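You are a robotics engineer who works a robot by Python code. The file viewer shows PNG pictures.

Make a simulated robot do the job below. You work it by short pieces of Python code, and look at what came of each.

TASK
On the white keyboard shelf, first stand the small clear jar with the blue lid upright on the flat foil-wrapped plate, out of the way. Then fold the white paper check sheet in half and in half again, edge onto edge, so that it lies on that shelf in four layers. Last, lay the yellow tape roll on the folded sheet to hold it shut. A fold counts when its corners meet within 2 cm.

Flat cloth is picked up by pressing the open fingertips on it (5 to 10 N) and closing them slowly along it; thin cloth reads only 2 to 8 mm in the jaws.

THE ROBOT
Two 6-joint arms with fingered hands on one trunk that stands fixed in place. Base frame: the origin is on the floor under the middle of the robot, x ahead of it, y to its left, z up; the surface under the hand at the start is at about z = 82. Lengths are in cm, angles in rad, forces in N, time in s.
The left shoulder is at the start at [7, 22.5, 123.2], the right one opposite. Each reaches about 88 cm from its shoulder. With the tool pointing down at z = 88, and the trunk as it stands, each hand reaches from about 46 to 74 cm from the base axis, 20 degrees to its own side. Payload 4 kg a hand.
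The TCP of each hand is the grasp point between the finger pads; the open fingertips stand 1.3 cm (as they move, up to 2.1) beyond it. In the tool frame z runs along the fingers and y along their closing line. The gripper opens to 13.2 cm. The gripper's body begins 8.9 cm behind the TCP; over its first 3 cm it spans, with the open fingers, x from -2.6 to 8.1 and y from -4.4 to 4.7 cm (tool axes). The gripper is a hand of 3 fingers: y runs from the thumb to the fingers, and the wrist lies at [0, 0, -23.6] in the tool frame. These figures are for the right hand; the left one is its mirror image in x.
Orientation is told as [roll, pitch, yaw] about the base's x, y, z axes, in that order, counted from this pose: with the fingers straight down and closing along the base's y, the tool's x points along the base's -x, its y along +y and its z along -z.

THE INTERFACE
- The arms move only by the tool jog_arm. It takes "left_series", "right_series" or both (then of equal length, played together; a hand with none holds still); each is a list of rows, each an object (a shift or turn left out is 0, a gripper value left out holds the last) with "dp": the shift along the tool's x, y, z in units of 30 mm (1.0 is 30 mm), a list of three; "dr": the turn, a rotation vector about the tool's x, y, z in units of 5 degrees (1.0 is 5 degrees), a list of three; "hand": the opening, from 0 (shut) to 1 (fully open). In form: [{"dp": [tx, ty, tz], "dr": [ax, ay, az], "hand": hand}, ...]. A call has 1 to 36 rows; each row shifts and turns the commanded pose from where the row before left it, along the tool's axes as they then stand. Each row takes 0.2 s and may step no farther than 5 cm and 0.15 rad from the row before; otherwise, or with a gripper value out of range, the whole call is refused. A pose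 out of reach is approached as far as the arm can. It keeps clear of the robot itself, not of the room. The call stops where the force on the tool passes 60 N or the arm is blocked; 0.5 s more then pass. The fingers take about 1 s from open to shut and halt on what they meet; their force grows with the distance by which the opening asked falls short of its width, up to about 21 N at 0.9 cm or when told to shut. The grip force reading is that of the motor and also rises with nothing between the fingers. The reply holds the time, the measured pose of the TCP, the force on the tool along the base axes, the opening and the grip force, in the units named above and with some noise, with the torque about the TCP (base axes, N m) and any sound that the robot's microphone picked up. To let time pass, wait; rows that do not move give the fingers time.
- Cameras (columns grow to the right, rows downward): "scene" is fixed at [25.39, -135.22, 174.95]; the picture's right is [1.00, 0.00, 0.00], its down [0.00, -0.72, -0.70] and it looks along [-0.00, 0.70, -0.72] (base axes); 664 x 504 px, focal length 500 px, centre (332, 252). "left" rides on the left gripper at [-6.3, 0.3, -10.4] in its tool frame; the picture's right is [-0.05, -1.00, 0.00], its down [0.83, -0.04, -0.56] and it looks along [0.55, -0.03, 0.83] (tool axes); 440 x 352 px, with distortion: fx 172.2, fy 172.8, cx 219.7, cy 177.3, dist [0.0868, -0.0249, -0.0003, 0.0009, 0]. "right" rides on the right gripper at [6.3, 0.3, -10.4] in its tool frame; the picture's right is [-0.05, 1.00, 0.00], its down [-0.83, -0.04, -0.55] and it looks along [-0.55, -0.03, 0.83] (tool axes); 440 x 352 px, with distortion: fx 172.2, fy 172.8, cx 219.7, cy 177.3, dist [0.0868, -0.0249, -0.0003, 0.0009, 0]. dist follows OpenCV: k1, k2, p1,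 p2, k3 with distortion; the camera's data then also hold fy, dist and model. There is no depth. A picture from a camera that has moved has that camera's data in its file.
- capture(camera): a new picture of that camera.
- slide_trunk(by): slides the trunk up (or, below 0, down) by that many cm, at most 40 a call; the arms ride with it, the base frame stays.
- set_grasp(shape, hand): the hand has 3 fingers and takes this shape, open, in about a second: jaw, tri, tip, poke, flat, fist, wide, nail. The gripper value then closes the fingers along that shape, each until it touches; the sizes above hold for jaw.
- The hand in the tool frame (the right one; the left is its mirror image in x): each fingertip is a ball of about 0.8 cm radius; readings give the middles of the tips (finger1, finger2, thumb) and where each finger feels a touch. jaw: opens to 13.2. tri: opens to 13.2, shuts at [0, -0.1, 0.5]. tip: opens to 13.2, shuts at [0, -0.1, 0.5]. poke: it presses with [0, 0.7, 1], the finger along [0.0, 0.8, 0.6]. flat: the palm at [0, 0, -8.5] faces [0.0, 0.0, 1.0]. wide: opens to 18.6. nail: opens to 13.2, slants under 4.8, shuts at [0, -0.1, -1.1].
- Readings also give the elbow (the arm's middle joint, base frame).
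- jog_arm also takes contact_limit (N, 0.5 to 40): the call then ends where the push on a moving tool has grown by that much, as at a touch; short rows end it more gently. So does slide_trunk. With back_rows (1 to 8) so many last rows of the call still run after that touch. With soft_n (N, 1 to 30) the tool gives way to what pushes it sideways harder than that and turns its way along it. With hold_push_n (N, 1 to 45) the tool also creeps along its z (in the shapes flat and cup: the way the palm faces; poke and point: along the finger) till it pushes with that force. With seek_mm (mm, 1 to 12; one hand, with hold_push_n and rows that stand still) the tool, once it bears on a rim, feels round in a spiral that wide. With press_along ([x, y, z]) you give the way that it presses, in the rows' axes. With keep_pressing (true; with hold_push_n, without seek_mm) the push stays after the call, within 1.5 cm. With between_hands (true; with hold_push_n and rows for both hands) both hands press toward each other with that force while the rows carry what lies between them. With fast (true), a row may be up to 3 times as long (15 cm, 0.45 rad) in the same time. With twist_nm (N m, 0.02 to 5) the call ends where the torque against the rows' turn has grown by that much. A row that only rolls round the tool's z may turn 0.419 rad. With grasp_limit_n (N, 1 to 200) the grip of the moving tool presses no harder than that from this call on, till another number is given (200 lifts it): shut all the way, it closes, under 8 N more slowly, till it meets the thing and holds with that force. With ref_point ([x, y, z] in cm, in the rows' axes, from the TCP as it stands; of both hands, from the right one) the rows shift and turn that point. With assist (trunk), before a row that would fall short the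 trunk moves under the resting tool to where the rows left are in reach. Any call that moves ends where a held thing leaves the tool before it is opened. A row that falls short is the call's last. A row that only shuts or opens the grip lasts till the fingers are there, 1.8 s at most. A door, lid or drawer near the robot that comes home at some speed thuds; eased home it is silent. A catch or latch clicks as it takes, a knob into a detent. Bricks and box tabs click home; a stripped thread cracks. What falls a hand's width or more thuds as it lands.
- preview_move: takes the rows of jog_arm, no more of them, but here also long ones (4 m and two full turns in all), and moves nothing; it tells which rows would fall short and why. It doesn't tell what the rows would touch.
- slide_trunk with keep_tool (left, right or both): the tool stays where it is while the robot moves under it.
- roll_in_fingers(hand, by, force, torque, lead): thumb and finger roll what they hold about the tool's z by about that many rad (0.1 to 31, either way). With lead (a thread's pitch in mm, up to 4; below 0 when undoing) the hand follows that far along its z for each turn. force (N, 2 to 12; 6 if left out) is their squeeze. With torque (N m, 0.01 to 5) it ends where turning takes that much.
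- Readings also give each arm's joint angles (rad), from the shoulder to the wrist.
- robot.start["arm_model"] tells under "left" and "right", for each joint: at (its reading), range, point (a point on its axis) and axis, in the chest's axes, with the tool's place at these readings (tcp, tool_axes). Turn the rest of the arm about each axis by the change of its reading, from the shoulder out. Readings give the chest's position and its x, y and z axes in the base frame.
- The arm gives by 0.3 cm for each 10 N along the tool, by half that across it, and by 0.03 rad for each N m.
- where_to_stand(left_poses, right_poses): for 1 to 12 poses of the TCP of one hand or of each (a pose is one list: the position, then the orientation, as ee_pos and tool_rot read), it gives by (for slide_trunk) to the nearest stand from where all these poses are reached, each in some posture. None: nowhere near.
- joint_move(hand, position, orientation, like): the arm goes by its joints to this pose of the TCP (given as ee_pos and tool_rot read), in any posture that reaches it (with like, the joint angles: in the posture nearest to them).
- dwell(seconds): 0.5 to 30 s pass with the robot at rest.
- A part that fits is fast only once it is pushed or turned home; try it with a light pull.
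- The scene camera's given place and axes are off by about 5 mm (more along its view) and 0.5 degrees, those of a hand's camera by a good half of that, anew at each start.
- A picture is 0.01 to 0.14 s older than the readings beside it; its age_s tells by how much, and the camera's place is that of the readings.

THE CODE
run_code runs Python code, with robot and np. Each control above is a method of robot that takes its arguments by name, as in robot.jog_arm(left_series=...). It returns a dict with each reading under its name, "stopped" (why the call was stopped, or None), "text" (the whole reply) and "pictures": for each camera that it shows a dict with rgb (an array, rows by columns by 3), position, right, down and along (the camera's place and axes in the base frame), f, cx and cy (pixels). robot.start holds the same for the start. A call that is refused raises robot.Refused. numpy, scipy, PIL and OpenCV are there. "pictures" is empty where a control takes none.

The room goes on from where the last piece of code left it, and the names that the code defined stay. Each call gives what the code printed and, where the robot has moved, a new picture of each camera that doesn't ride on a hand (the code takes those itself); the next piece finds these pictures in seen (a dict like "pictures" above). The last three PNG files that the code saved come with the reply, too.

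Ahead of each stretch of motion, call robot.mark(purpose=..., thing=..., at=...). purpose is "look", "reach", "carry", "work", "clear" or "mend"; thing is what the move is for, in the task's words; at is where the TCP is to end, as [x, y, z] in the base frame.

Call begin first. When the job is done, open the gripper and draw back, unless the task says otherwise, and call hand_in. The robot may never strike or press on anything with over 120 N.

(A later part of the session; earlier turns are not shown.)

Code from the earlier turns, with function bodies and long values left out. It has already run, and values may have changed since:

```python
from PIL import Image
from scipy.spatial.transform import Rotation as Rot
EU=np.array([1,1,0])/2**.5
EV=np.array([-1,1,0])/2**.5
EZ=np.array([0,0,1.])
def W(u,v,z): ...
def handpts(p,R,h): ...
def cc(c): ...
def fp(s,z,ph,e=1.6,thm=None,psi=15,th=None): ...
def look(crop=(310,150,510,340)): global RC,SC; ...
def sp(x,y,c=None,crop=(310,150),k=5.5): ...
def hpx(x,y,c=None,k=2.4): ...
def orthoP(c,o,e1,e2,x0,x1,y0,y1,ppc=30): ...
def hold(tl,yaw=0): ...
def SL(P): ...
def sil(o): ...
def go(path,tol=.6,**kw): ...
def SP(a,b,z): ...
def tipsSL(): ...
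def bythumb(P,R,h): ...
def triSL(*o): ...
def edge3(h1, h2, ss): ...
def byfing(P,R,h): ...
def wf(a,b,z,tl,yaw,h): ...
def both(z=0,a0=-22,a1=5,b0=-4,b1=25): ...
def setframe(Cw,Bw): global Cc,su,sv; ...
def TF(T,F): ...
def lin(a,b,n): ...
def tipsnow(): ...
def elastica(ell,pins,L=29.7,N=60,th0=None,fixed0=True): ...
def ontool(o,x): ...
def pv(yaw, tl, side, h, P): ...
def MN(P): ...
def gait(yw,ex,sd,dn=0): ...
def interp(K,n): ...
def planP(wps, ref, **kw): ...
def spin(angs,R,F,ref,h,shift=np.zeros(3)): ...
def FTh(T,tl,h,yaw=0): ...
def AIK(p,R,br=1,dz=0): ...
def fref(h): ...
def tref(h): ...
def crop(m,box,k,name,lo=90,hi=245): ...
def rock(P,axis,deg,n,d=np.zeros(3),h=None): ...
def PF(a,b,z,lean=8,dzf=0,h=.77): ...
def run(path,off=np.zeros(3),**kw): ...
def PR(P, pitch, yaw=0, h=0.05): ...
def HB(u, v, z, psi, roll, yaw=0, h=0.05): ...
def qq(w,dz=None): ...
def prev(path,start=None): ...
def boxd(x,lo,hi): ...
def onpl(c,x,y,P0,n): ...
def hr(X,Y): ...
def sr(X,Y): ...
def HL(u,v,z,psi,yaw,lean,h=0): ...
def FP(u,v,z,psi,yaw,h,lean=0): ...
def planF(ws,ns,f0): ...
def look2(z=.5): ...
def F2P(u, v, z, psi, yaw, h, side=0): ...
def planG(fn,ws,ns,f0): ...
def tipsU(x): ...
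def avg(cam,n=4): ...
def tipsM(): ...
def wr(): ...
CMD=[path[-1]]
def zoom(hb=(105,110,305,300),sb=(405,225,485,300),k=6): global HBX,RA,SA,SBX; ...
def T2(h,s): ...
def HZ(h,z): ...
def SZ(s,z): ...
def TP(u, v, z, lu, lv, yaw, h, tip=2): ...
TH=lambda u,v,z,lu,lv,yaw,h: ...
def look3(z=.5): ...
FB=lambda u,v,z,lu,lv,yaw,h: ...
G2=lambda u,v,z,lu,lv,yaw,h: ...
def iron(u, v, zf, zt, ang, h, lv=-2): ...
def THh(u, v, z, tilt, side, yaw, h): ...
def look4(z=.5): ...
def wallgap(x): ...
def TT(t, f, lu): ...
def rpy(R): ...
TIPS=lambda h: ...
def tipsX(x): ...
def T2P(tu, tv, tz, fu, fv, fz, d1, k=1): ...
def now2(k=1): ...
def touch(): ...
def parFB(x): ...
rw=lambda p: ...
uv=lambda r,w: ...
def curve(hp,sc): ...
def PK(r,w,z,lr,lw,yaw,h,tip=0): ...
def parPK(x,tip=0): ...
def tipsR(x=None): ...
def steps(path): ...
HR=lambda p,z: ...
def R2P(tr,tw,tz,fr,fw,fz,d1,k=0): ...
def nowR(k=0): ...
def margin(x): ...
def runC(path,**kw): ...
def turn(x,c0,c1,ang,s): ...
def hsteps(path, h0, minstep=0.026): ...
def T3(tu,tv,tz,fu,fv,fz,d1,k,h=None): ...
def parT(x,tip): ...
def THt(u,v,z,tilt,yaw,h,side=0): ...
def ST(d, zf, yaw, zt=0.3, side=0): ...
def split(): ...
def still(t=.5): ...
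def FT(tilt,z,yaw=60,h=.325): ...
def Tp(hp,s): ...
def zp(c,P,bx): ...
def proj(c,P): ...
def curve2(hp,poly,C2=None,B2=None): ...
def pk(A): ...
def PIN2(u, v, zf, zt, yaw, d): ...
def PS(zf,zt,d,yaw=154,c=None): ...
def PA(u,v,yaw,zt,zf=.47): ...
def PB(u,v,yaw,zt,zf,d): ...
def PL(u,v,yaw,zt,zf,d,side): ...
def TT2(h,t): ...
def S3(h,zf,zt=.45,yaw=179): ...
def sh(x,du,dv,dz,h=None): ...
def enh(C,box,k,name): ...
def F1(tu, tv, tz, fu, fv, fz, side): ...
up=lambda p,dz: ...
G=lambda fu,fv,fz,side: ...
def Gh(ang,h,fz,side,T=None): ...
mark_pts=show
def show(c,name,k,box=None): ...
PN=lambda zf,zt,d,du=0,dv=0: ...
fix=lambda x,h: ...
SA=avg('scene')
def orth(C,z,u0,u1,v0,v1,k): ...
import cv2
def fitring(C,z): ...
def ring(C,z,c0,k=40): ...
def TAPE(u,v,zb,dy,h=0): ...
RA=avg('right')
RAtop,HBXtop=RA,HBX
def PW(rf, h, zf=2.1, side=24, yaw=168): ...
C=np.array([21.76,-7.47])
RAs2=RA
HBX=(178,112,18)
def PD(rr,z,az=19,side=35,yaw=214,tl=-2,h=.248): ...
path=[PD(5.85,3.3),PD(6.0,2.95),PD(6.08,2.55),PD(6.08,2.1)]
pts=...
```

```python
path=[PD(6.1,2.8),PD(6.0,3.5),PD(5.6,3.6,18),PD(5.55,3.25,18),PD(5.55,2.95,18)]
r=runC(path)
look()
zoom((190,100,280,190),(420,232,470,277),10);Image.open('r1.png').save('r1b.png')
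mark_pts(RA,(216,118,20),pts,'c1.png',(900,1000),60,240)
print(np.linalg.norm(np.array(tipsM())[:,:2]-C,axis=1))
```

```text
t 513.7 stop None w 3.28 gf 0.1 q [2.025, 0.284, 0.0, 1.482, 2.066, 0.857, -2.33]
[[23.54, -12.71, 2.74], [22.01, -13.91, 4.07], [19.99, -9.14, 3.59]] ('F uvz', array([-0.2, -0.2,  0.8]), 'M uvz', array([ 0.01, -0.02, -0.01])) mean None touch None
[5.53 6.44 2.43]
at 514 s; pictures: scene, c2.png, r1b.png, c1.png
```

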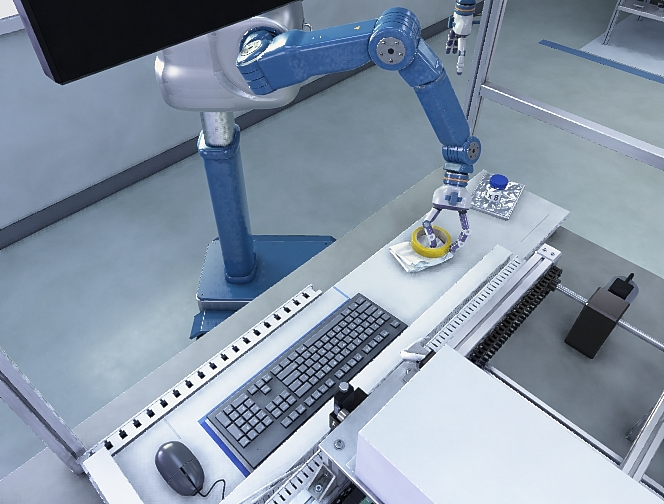

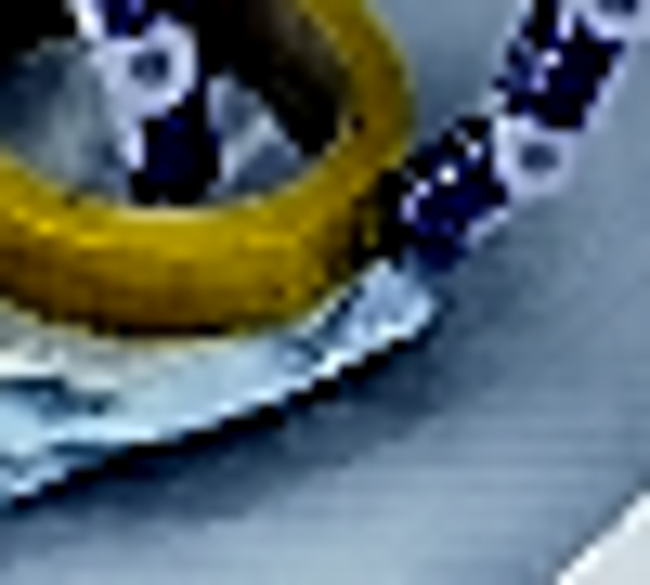

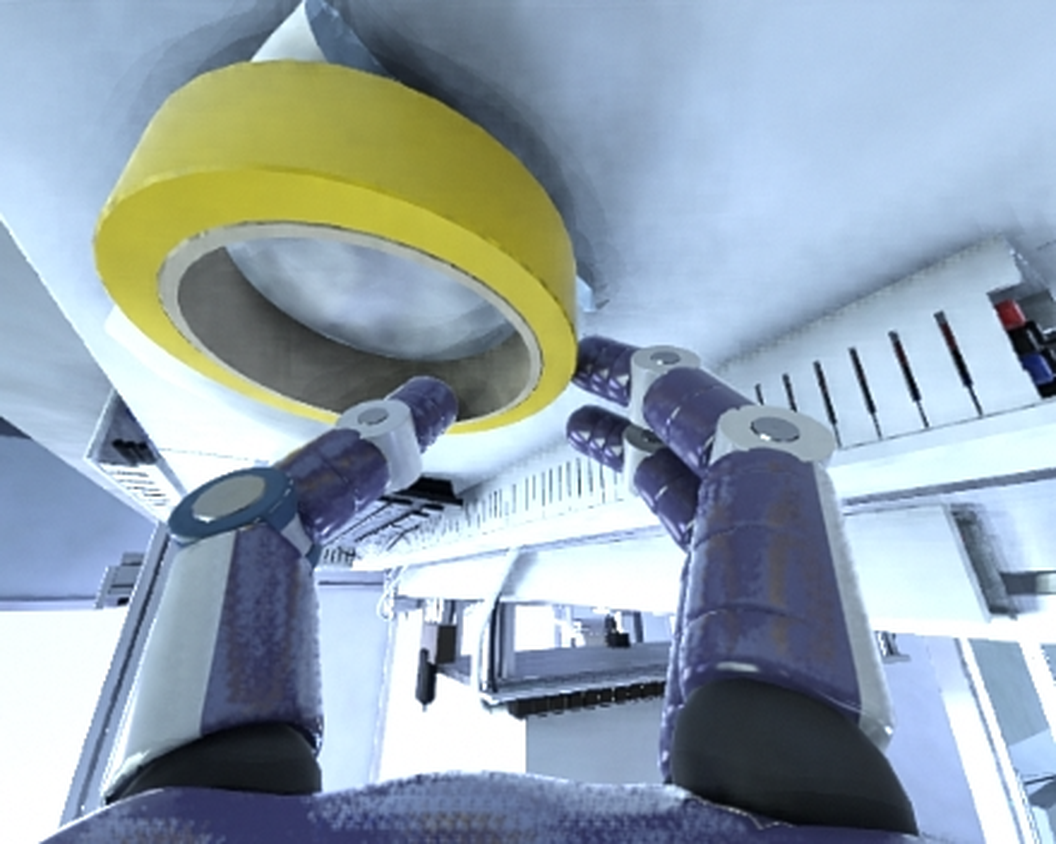

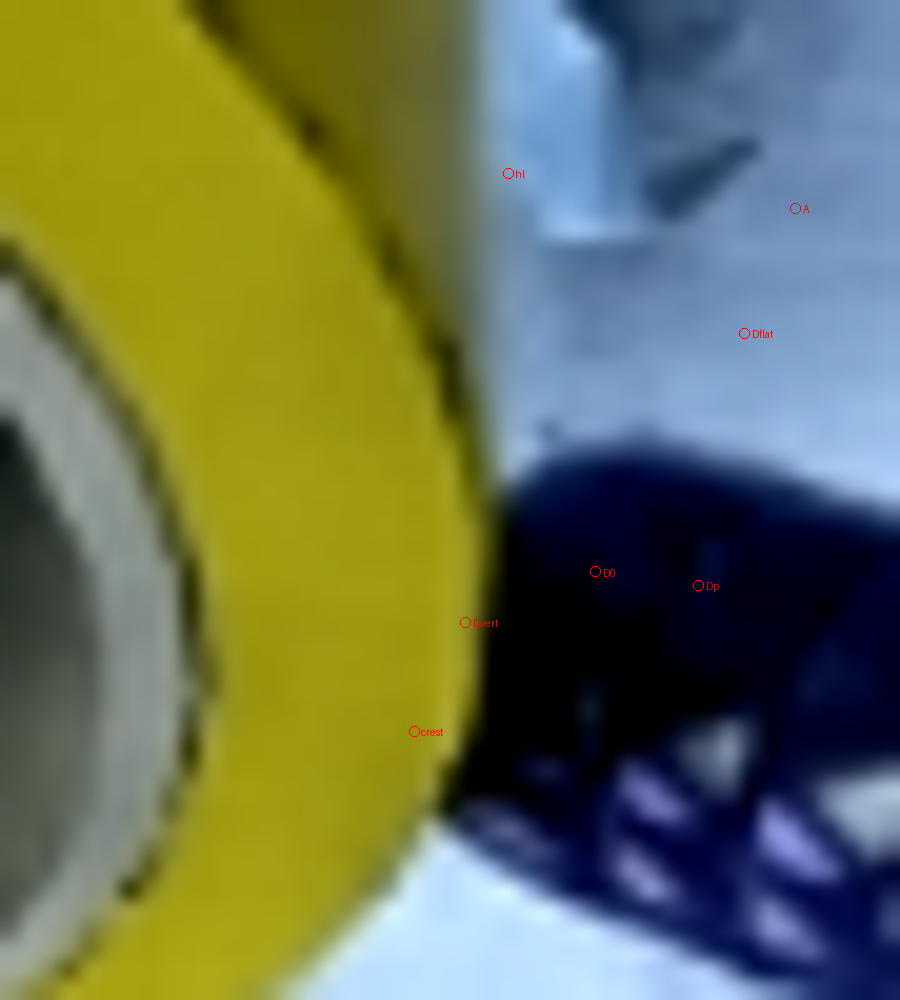

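```python
path=[PD(5.72,2.72,18.5),PD(5.85,2.4,18.5),PD(5.88,2.05,19)]
r=runC(path)
look()
zoom((190,100,280,190),(420,232,470,277),10)
mark_pts(RA,(216,122,20),pts,'c1.png',(900,1000),60,240);mark_pts(SA,(440,238,36),pts,'c2.png',(860,860),30,240)
print(np.linalg.norm(np.array(tipsM())[:,:2]-C,axis=1))
```

```text
t 514.8 stop None w 3.28 gf 0.0 q [1.993, 0.276, 0.0, 1.449, 2.08, 0.85, -2.339]
[[23.82, -13.03, 1.98], [22.29, -14.24, 3.31], [20.27, -9.46, 2.83]] ('F uvz', array([ 0.4,  1. , -0.2]), 'M uvz', array([ 0.02,  0.05, -0.01])) mean None touch None
[5.93 6.79 2.49]
at 515 s; pictures: scene, s.png, c1.png, c2.png
```

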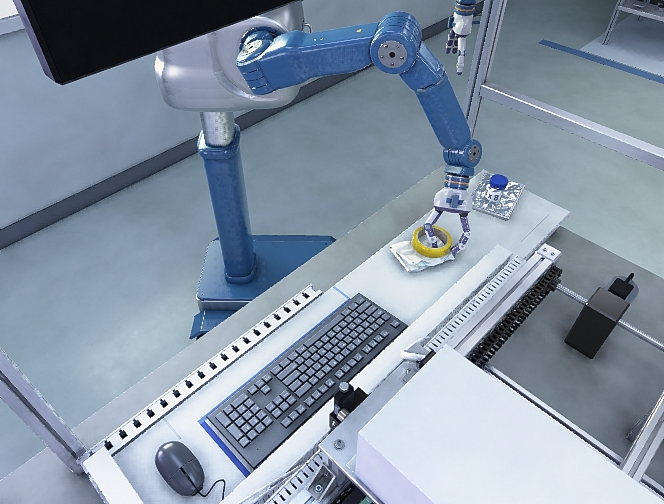

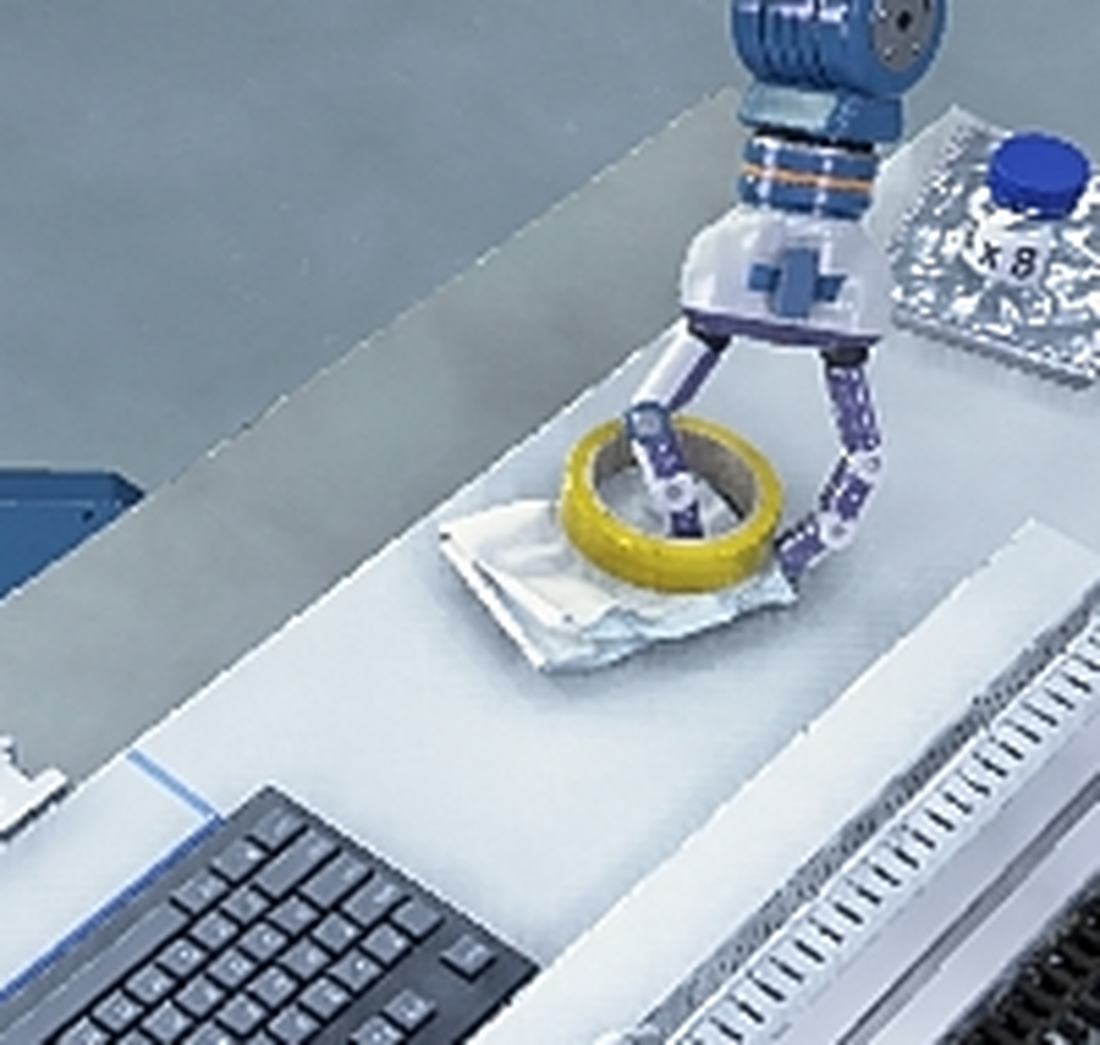

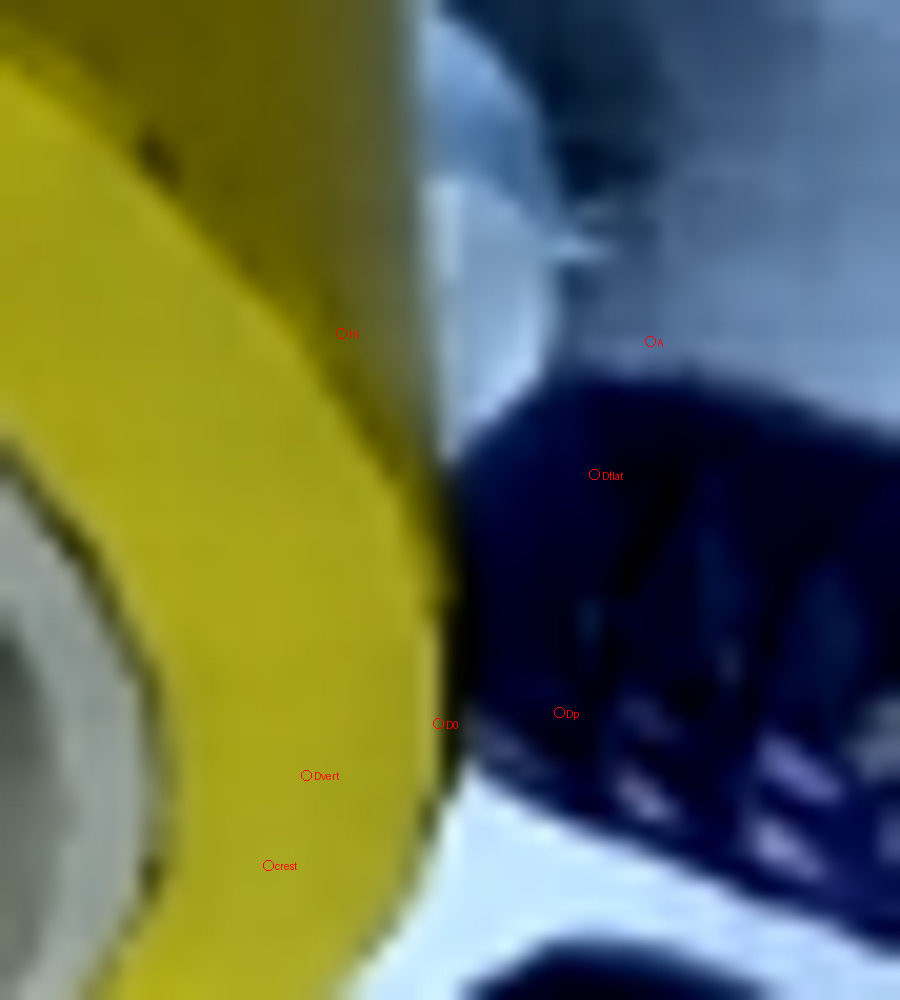

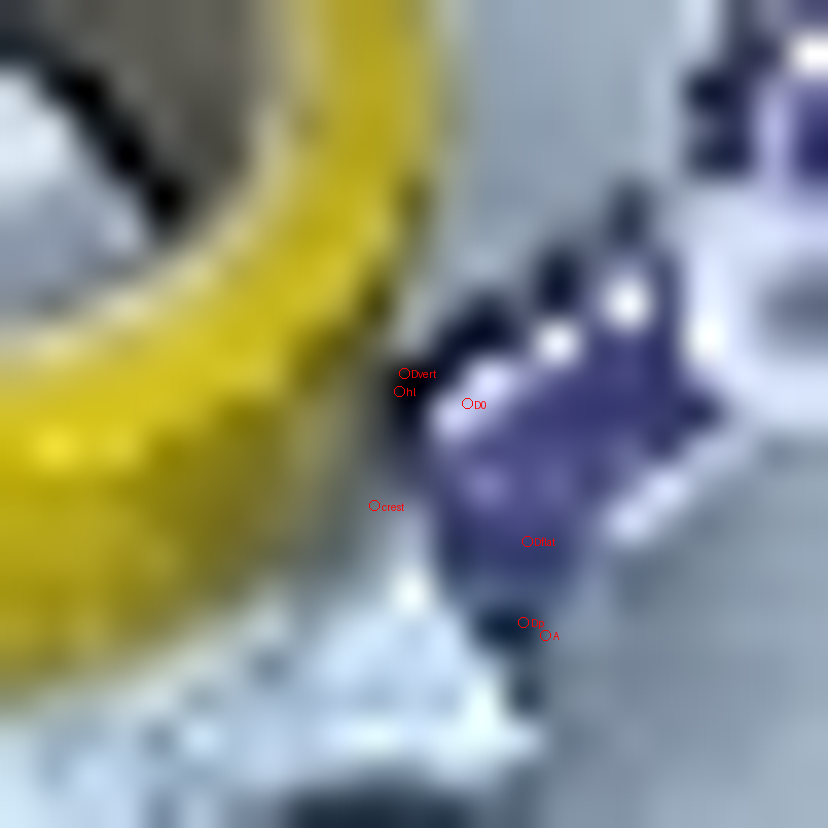

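```python
path=[PD(5.95,1.65,19),PD(6.0,1.25,19),PD(6.02,.95,19),PD(6.02,.85,19),PD(6.02,.85,19)]
r=runC(path)
look()
zoom((190,100,280,190),(420,232,470,277),10)
mark_pts(RA,(216,122,20),pts,'c1.png',(900,1000),60,240);Image.open('r1.png').save('r1b.png')
print(np.linalg.norm(np.array(tipsM())[:,:2]-C,axis=1))
```

```text
t 516.2 stop None w 3.35 gf 0.0 q [1.957, 0.272, 0.0, 1.419, 2.086, 0.84, -2.339]
[[23.92, -13.14, 0.86], [22.4, -14.34, 2.19], [20.38, -9.57, 1.71]] ('F uvz', array([0.7, 0.3, 0.8]), 'M uvz', array([0.01, 0.  , 0.01])) mean None touch None
[6.07 6.9  2.51]
at 516 s; pictures: scene, c2.png, c1.png, r1b.png
```

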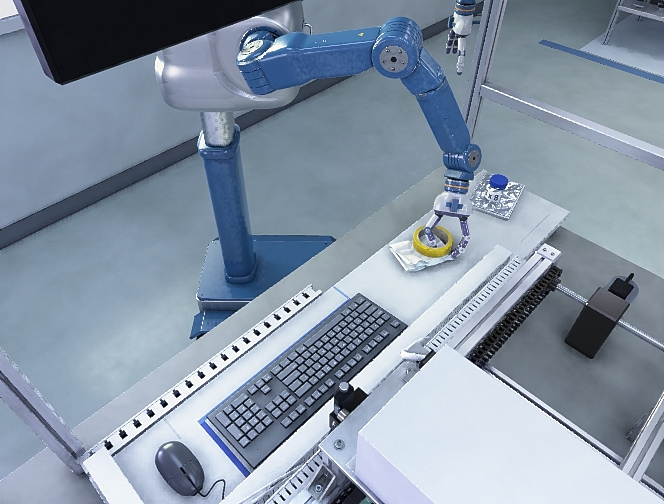

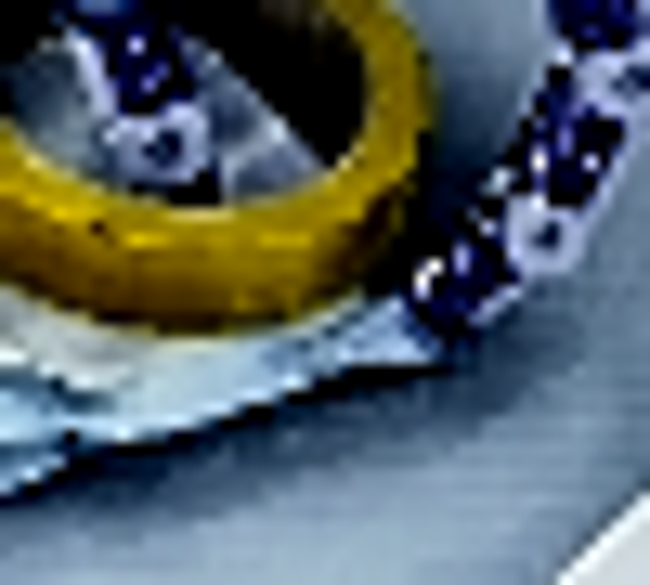

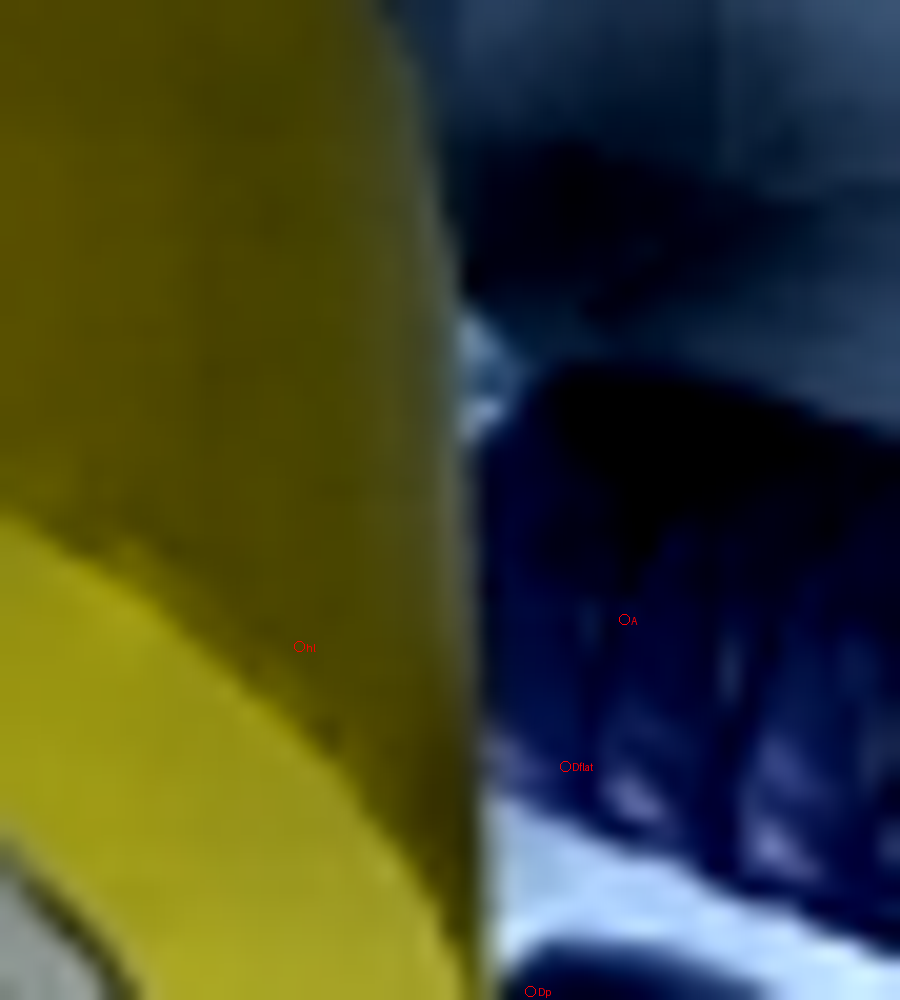

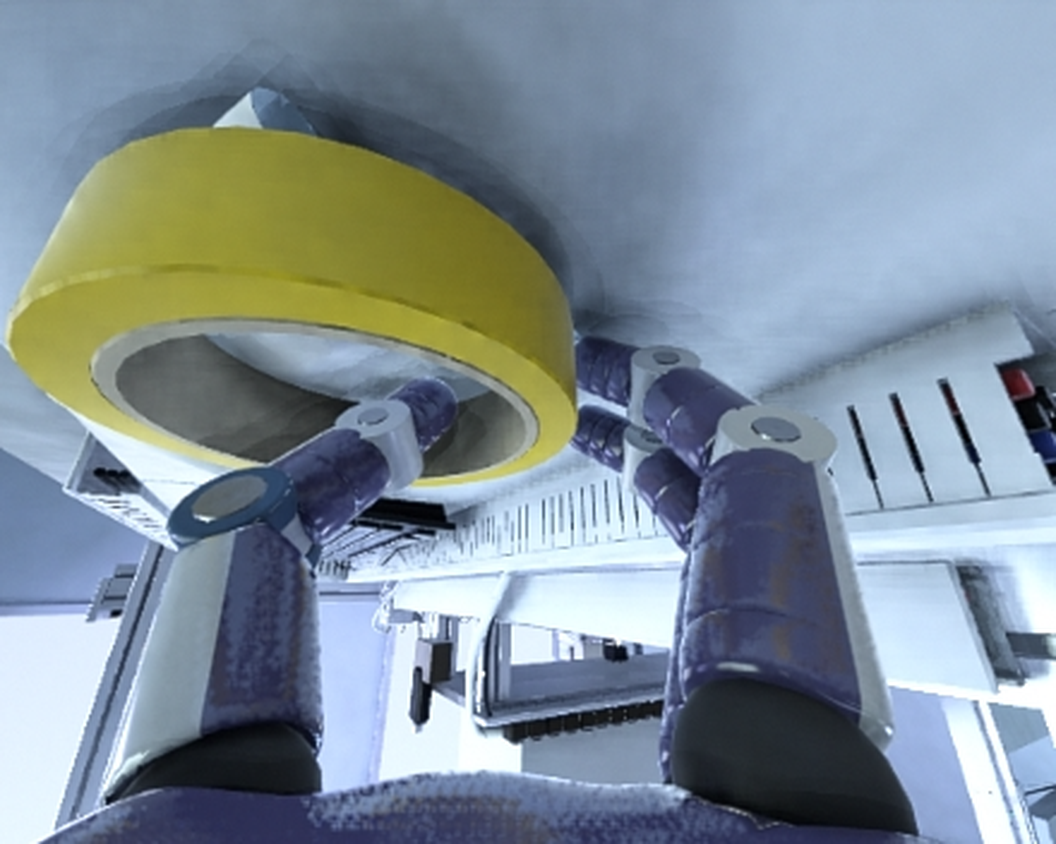

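```python
p1=[PD(6.1,1.3,19),PD(6.3,2.0,19),PD(6.6,3.0,18)]
pa=np.array(parFB(PW(2.2,.248,3.6)))+[.3,0,0,0,0,0,0]
p=np.array(parFB(p1[-1]));m=(p+pa)/2;m[2]=pa[2]+.3
path=p1+planG(FB,[m,pa],[4,4],p)
C2=C+[.35,-.15]
for x in path:
    T=tipsX(x);print(T.round(1).tolist(),np.linalg.norm(T[:,:2]-C2,axis=1).round(2),margin(x)[0])
print(steps(path))
r=runC(path)
look()
zoom((170,95,260,185),(420,232,470,277),11);crop(RA['m'],(170,95,260,185),11,'c1.png',60,245);Image.open('r1.png').save('r1b.png')
```

```text
[[23.7, -13.2, 1.3], [22.1, -14.4, 2.7], [20.2, -9.6, 2.2]] [5.85 6.76 2.74] 0.67
[[23.8, -13.4, 2.0], [22.2, -14.6, 3.4], [20.3, -9.8, 2.9]] [6.05 6.95 2.84] 0.65
[[23.8, -13.7, 3.0], [22.2, -14.9, 4.4], [20.3, -10.1, 3.9]] [6.36 7.27 3.1 ] 0.64
[[23.6, -14.0, 3.3], [21.8, -15.0, 4.7], [20.4, -10.1, 4.1]] [6.58 7.38 2.98] 0.65
[[23.4, -14.3, 3.6], [21.5, -15.1, 4.8], [20.6, -10.1, 4.2]] [6.8  7.48 2.87] 0.64
[[23.2, -14.5, 3.8], [21.2, -15.1, 5.0], [20.8, -10.0, 4.3]] [7.01 7.57 2.77] 0.58
[[23.0, -14.8, 3.8], [20.9, -15.2, 5.0], [21.0, -10.1, 4.3]] [7.21 7.64 2.7 ] 0.51
[[22.7, -15.0, 3.9], [20.5, -15.2, 5.0], [21.2, -10.1, 4.3]] [7.39 7.71 2.66] 0.45
[[22.4, -15.2, 3.8], [20.2, -15.1, 4.9], [21.4, -10.2, 4.2]] [7.57 7.75 2.65] 0.39
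[[22.1, -15.4, 3.8], [19.9, -15.1, 4.8], [21.6, -10.3, 4.2]] [7.74 7.78 2.69] 0.33
[[21.8, -15.5, 3.6], [19.7, -15.0, 4.6], [21.8, -10.4, 4.0]] [7.89 7.79 2.78] 0.27
0.102
t 518.9 stop None w 3.21 gf 0.1 q [1.918, 0.396, 0.0, 1.077, 2.602, 1.101, -2.19]
[[21.9, -15.53, 3.66], [19.9, -15.15, 4.7], [21.93, -10.4, 4.11]] ('F uvz', array([-0.3, -0.1, -0.4]), 'M uvz', array([ 0.01,  0.01, -0.02])) mean None touch None
at 519 s; pictures: scene, c2.png, c1.png, r1b.png
```

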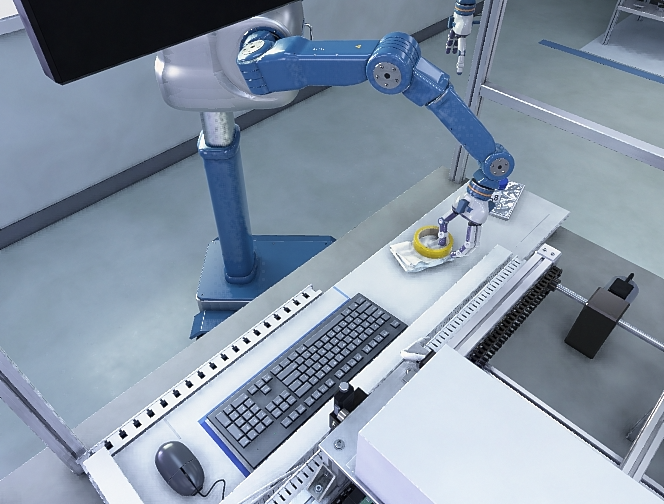

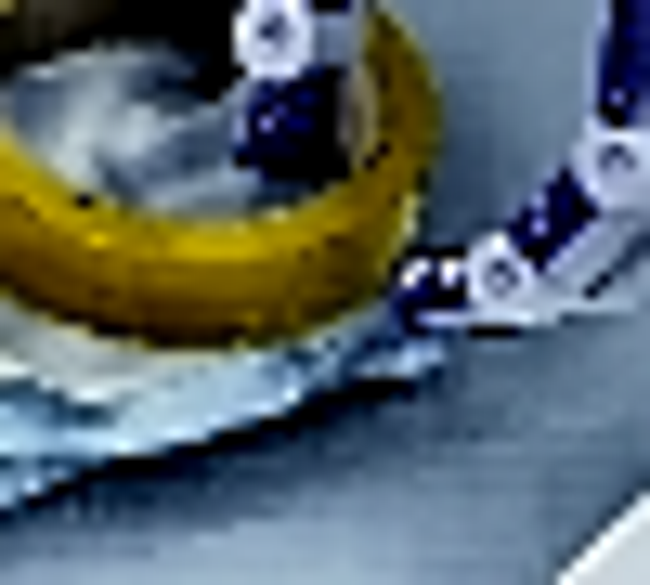

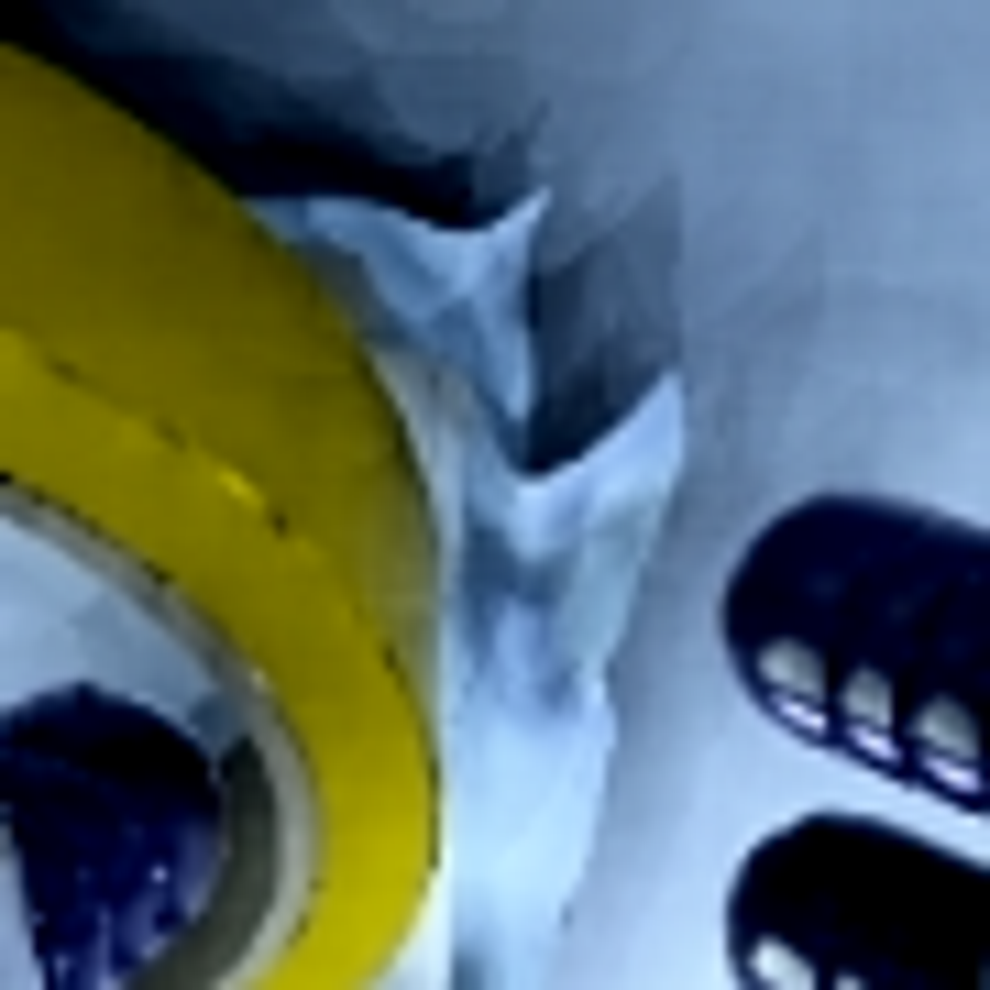

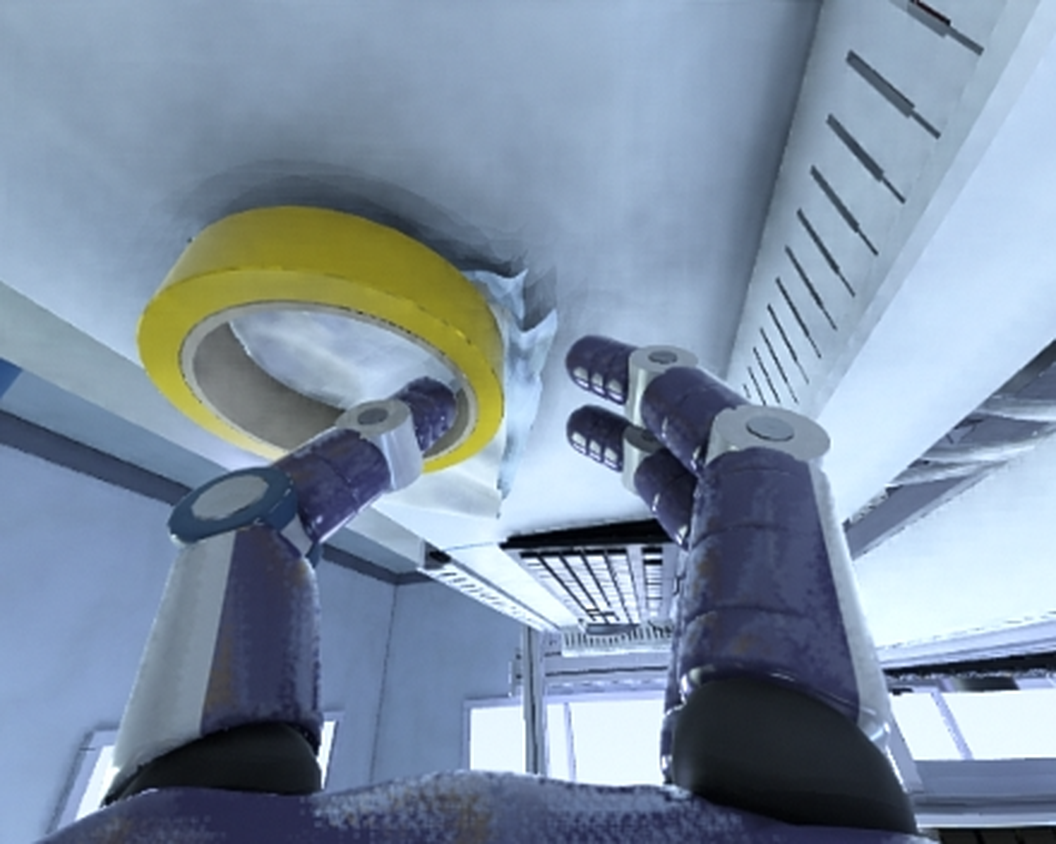

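```python
for n,h in [('A',(548,188)),('A1',(355,250)),('D',(465,385)),('Dp',(675,370)),('crest',(530,485)),('n',(682,440))]:
    print(n,[HZ(h,z).tolist() for z in (.3,.6,1,1.4,1.8,2.2)])
print(T2((675,370),(445,355)))
# ring pose by fitting the yellow silhouette in both pictures
def ymask(C):
    m=C['m'];return ((m[...,0]-m[...,2])>45)&((m[...,1]-m[...,2])>45)
def ringpts(p,r,z,n=180):
    a=np.linspace(0,2*np.pi,n,endpoint=False);Q=Rot.from_rotvec(np.radians(p[3])*EV-np.radians(p[4])*EU).as_matrix()
    return W(p[0],p[1],82.15+p[2])+(Q@(r*np.outer(np.cos(a),EU)+r*np.outer(np.sin(a),EV)+z*EZ).T).T
def sil(Cm,p,shape,k=4):
    im=np.zeros((shape[0]*k,shape[1]*k),np.uint8)
    f=lambda P:np.round((proj(Cm,P)+.5)*k*16-8).astype(np.int32)
    t,b,i=ringpts(p,4.97,2.4),ringpts(p,4.97,0),ringpts(p,4.22,2.4)
    cv2.fillPoly(im,[cv2.convexHull(np.vstack([f(t),f(b)]))],255,cv2.LINE_AA,4);cv2.fillPoly(im,[f(i)],0,cv2.LINE_AA,4)
    return cv2.resize(im,(shape[1],shape[0]),interpolation=cv2.INTER_AREA)/255
def fitring(Cm,p0):
    m=Cm['m'];y=np.clip((np.minimum(m[...,0],m[...,1])-m[...,2])/60,0,1);occ=cv2.dilate((((m[...,2]-m[...,1])>8)&(m.mean(2)<130)).astype(np.uint8),np.ones((5,5),np.uint8))>0
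    from scipy.optimize import minimize
    f=lambda p:(((sil(Cm,p,y.shape,2)-y)**2)*~occ).sum()
    s=minimize(f,p0,method='Nelder-Mead',options=dict(initial_simplex=np.vstack([p0,p0+np.diag([.3,.3,.3,3,3])]),xatol=.01,fatol=.05,maxfev=500));return s.x.round(2),round(s.fun)
print('now',fitring(RA,np.array([22.2,-7.7,1.3,0,0])));print('before',fitring(RAs2,np.array([21.76,-7.47,1.4,0,0])),fitring(RAtop,np.array([21.76,-7.47,1.4,0,0])))
```

```text
A [[23.2, -14.1], [23.4, -14.2], [23.7, -14.2], [24.0, -14.3], [24.3, -14.4], [24.6, -14.4]]
A1 [[23.1, -12.7], [23.3, -12.8], [23.6, -12.9], [23.9, -13.0], [24.2, -13.1], [24.5, -13.2]]
D [[21.7, -13.1], [21.9, -13.2], [22.3, -13.3], [22.6, -13.4], [23.0, -13.5], [23.3, -13.5]]
Dp [[21.3, -14.7], [21.6, -14.7], [22.0, -14.7], [22.3, -14.8], [22.7, -14.8], [23.1, -14.9]]
crest [[20.5, -13.3], [20.8, -13.4], [21.2, -13.5], [21.6, -13.5], [22.0, -13.6], [22.4, -13.7]]
n [[20.6, -14.6], [20.9, -14.6], [21.3, -14.7], [21.7, -14.7], [22.1, -14.7], [22.5, -14.8]]
(array([ 22. , -14.6,   1. ]), 0.13)
now (array([22.1 , -7.74,  1.09,  0.78,  0.9 ]), 252)
before (array([21.79, -7.35,  1.42,  0.63,  2.61]), 284) (array([21.76, -7.57,  1.51,  0.54,  6.33]), 360)
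at 519 s; pictures: none, as the robot has not moved
```

```python
C2=np.array([22.1,-7.74])
def PT(s,z,side=31,tl=11,yaw=168,h=.248,c0=(21.55,-15.7),dr=(.23,.973)):
    a=np.radians(yaw);d=np.array([-np.sin(a),np.cos(a)]);e=-np.array([np.cos(a),np.sin(a)]);l=side*e+tl*d
    c=np.array(c0)+s*np.array(dr)
    return TP(c[0],c[1],z,l[0],l[1],yaw,h,0)
for side,tl in [(31,11),(31,8),(27,8),(35,5),(27,5)]:
  for s in (0,1.8):
    x=PT(s,1.1,side,tl);T=tipsX(x);print(side,tl,T.round(2).tolist(),np.linalg.norm(T[:,:2]-C2,axis=1).round(2),margin(x),wallgap(x),handpts(*x)[-1].round(1))
```

```text
31 11 [[21.55, -15.7, 1.1], [19.48, -15.39, 2.35], [21.83, -10.83, 2.72]] [7.98 8.08 3.1 ] (-0.03, 2.89) 1.3 [ 32.4 -17.4  90.4   2.5]
31 11 [[21.96, -13.95, 1.1], [19.89, -13.63, 2.35], [22.24, -9.08, 2.72]] [6.21 6.29 1.34] (0.03, 2.84) 3.05 [ 32.8 -15.7  90.4   2.5]
31 8 [[21.55, -15.7, 1.1], [19.48, -15.35, 2.35], [21.77, -10.75, 2.47]] [7.98 8.05 3.03] (0.05, 2.81) 1.46 [ 32.5 -16.9  90.4   2.5]
31 8 [[21.96, -13.95, 1.1], [19.9, -13.6, 2.35], [22.19, -9.0, 2.47]] [6.21 6.26 1.26] (0.08, 2.78) 3.21 [ 32.9 -15.2  90.4   2.5]
27 8 [[21.55, -15.7, 1.1], [19.41, -15.32, 2.2], [21.71, -10.73, 2.41]] [7.98 8.05 3.02] (0.05, 2.82) 1.5 [ 32.  -16.8  91.1   2.5]
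27 8 [[21.96, -13.95, 1.1], [19.82, -13.57, 2.2], [22.12, -8.98, 2.41]] [6.21 6.26 1.24] (0.08, 2.79) 3.25 [ 32.4 -15.1  91.1   2.5]
35 5 [[21.55, -15.7, 1.1], [19.58, -15.35, 2.5], [21.78, -10.7, 2.29]] [7.98 8.01 2.98] (0.11, 2.75) 1.59 [ 33.  -16.5  89.5   2.5]
35 5 [[21.96, -13.95, 1.1], [20.0, -13.59, 2.5], [22.19, -8.95, 2.29]] [6.21 6.22 1.22] (0.14, 2.72) 3.34 [ 33.5 -14.7  89.5   2.5]
27 5 [[21.55, -15.7, 1.1], [19.41, -15.3, 2.21], [21.66, -10.67, 2.16]] [7.98 8.02 2.96] (0.11, 2.76) 1.67 [ 32.1 -16.3  91.1   2.5]
27 5 [[21.96, -13.95, 1.1], [19.83, -13.54, 2.21], [22.07, -8.92, 2.16]] [6.21 6.23 1.18] (0.13, 2.73) 3.42 [ 32.5 -14.6  91.1   2.5]
at 519 s; pictures: none, as the robot has not moved
```

```python
PU=lambda s,z:PT(s,z,34,4.5,168,.28)
p=np.array(parFB(CMD[0]));pb=np.array(parFB(PU(-.05,1.5)))
m=(p+pb)/2;m[2]+=.3
path=[fix(x,.28) for x in planG(FB,[m,pb],[2,3],p)]+[PU(0,1.15),PU(.45,1.1),PU(.9,1.1)]
for x in path:
    T=tipsX(x);print(T.round(1).tolist(),np.linalg.norm(T[:,:2]-C2,axis=1).round(2),margin(x)[0],wallgap(x))
print(steps(path));prev(path+[PU(1.8,1.1)],CMD[0][:2])
```

```text
[[21.7, -15.7, 3.2], [19.6, -15.3, 4.3], [21.8, -10.2, 3.9]] [7.99 7.93 2.48] 0.23 2.95
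[[21.7, -15.7, 2.8], [19.6, -15.3, 4.0], [21.8, -10.2, 3.6]] [8.01 7.97 2.52] 0.2 1.93
[[21.6, -15.7, 2.4], [19.6, -15.3, 3.7], [21.8, -10.3, 3.4]] [8.02 8.01 2.55] 0.17 1.82
[[21.6, -15.7, 2.0], [19.6, -15.4, 3.3], [21.8, -10.3, 3.0]] [8.02 8.03 2.58] 0.15 1.74
[[21.5, -15.7, 1.5], [19.5, -15.4, 2.9], [21.8, -10.3, 2.7]] [8.03 8.06 2.6 ] 0.13 1.67
[[21.5, -15.7, 1.2], [19.6, -15.3, 2.5], [21.9, -10.3, 2.3]] [7.98 8.01 2.55] 0.13 1.72
[[21.7, -15.3, 1.1], [19.7, -14.9, 2.5], [22.0, -9.8, 2.3]] [7.54 7.56 2.11] 0.13 2.16
[[21.8, -14.8, 1.1], [19.8, -14.5, 2.5], [22.1, -9.4, 2.3]] [7.09 7.11 1.66] 0.14 2.59
0.056
right hand would fall short: row 5 (row 5: the arm is stretched; short by 0.4 cm and 0.017 rad; another posture of the arm reaches the last pose; with assist the robot looks for a place from which the rows are in reach)
at 519 s; pictures: scene
```

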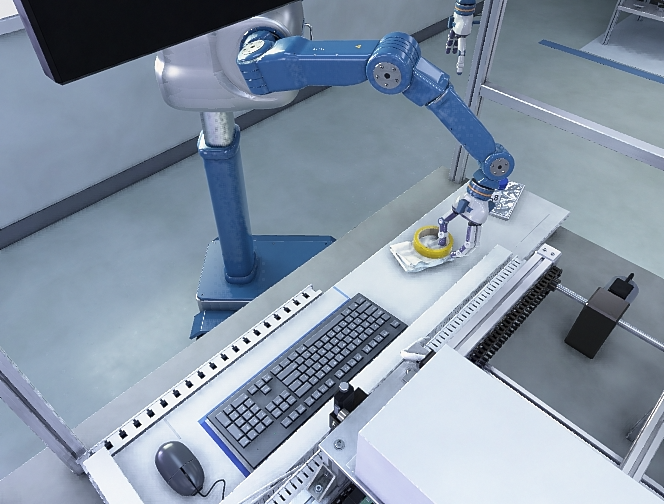

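```python
def mk(side,tl,yaw,h):
    PU=lambda s,z:PT(s,z,side,tl,yaw,h)
    pb=np.array(parFB(PU(-.05,1.5)));m=(p+pb)/2;m[2]+=.3
    return PU,[fix(x,h) for x in planG(FB,[m,pb],[2,3],p)]+[PU(0,1.15),PU(.45,1.1),PU(.9,1.1)]
for a in [(30,6,178,.31),(28,5,176,.30),(30,5,182,.32)]:
    PU,path=mk(*a);T=tipsX(path[5]);print(a,T.round(2).tolist(),np.linalg.norm(T[:,:2]-C2,axis=1).round(2),margin(path[5]),tipsX(PU(1.8,1.1)).round(2).tolist());prev(path+[PU(1.8,1.1)],CMD[0][:2])
```

```text
(30, 6, 178, 0.31) [[21.55, -15.7, 1.15], [19.44, -15.69, 2.37], [20.9, -9.94, 2.43]] [7.98 8.39 2.5 ] (0.21, 2.66) [[21.96, -13.95, 1.1], [19.85, -13.94, 2.32], [21.31, -8.18, 2.38]]
every row is in reach
(28, 5, 176, 0.3) [[21.55, -15.7, 1.15], [19.4, -15.6, 2.29], [21.03, -10.03, 2.29]] [7.98 8.31 2.52] (0.2, 2.67) [[21.96, -13.95, 1.1], [19.81, -13.85, 2.24], [21.45, -8.27, 2.24]]
every row is in reach
(30, 5, 182, 0.32) [[21.55, -15.7, 1.15], [19.44, -15.83, 2.37], [20.47, -9.85, 2.34]] [7.98 8.51 2.66] (0.27, 2.59) [[21.96, -13.95, 1.1], [19.85, -14.08, 2.32], [20.89, -8.1, 2.29]]
every row is in reach
at 519 s; pictures: scene
```

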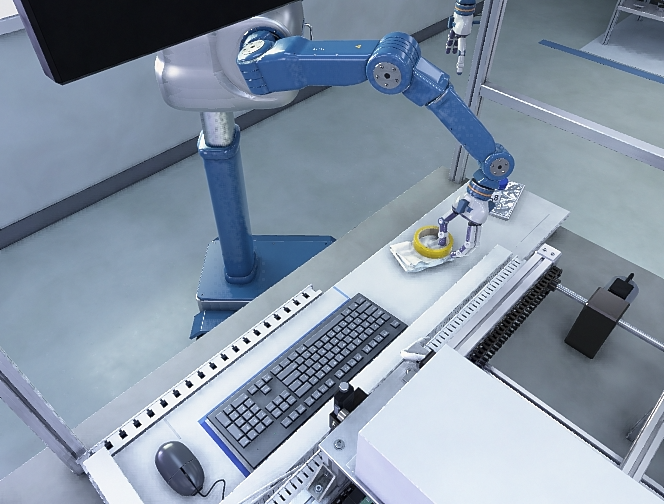

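```python
PU,path=mk(30,6,178,.31)
RAtop,HBXtop=RA,HBX
robot.mark(purpose='mend',thing='white paper check sheet',at=PU(1.7,1.1)[0].tolist())
r=runC(path[:6])
look()
zoom((170,110,260,200),(420,232,470,277),11);crop(RA['m'],(170,110,260,200),11,'c1.png',50,240);Image.open('r1.png').save('r1b.png')
```

```text
t 520.6 stop None w 3.95 gf 0.1 q [1.742, 0.353, 0.0, 0.838, 2.663, 1.274, -2.429]
[[21.65, -15.82, 1.08], [19.62, -15.75, 2.41], [21.02, -10.06, 2.51]] ('F uvz', array([ 0. , -0.1, -0.1]), 'M uvz', array([0.01, 0.04, 0.01])) mean None touch None
at 521 s; pictures: scene, c2.png, c1.png, r1b.png
```

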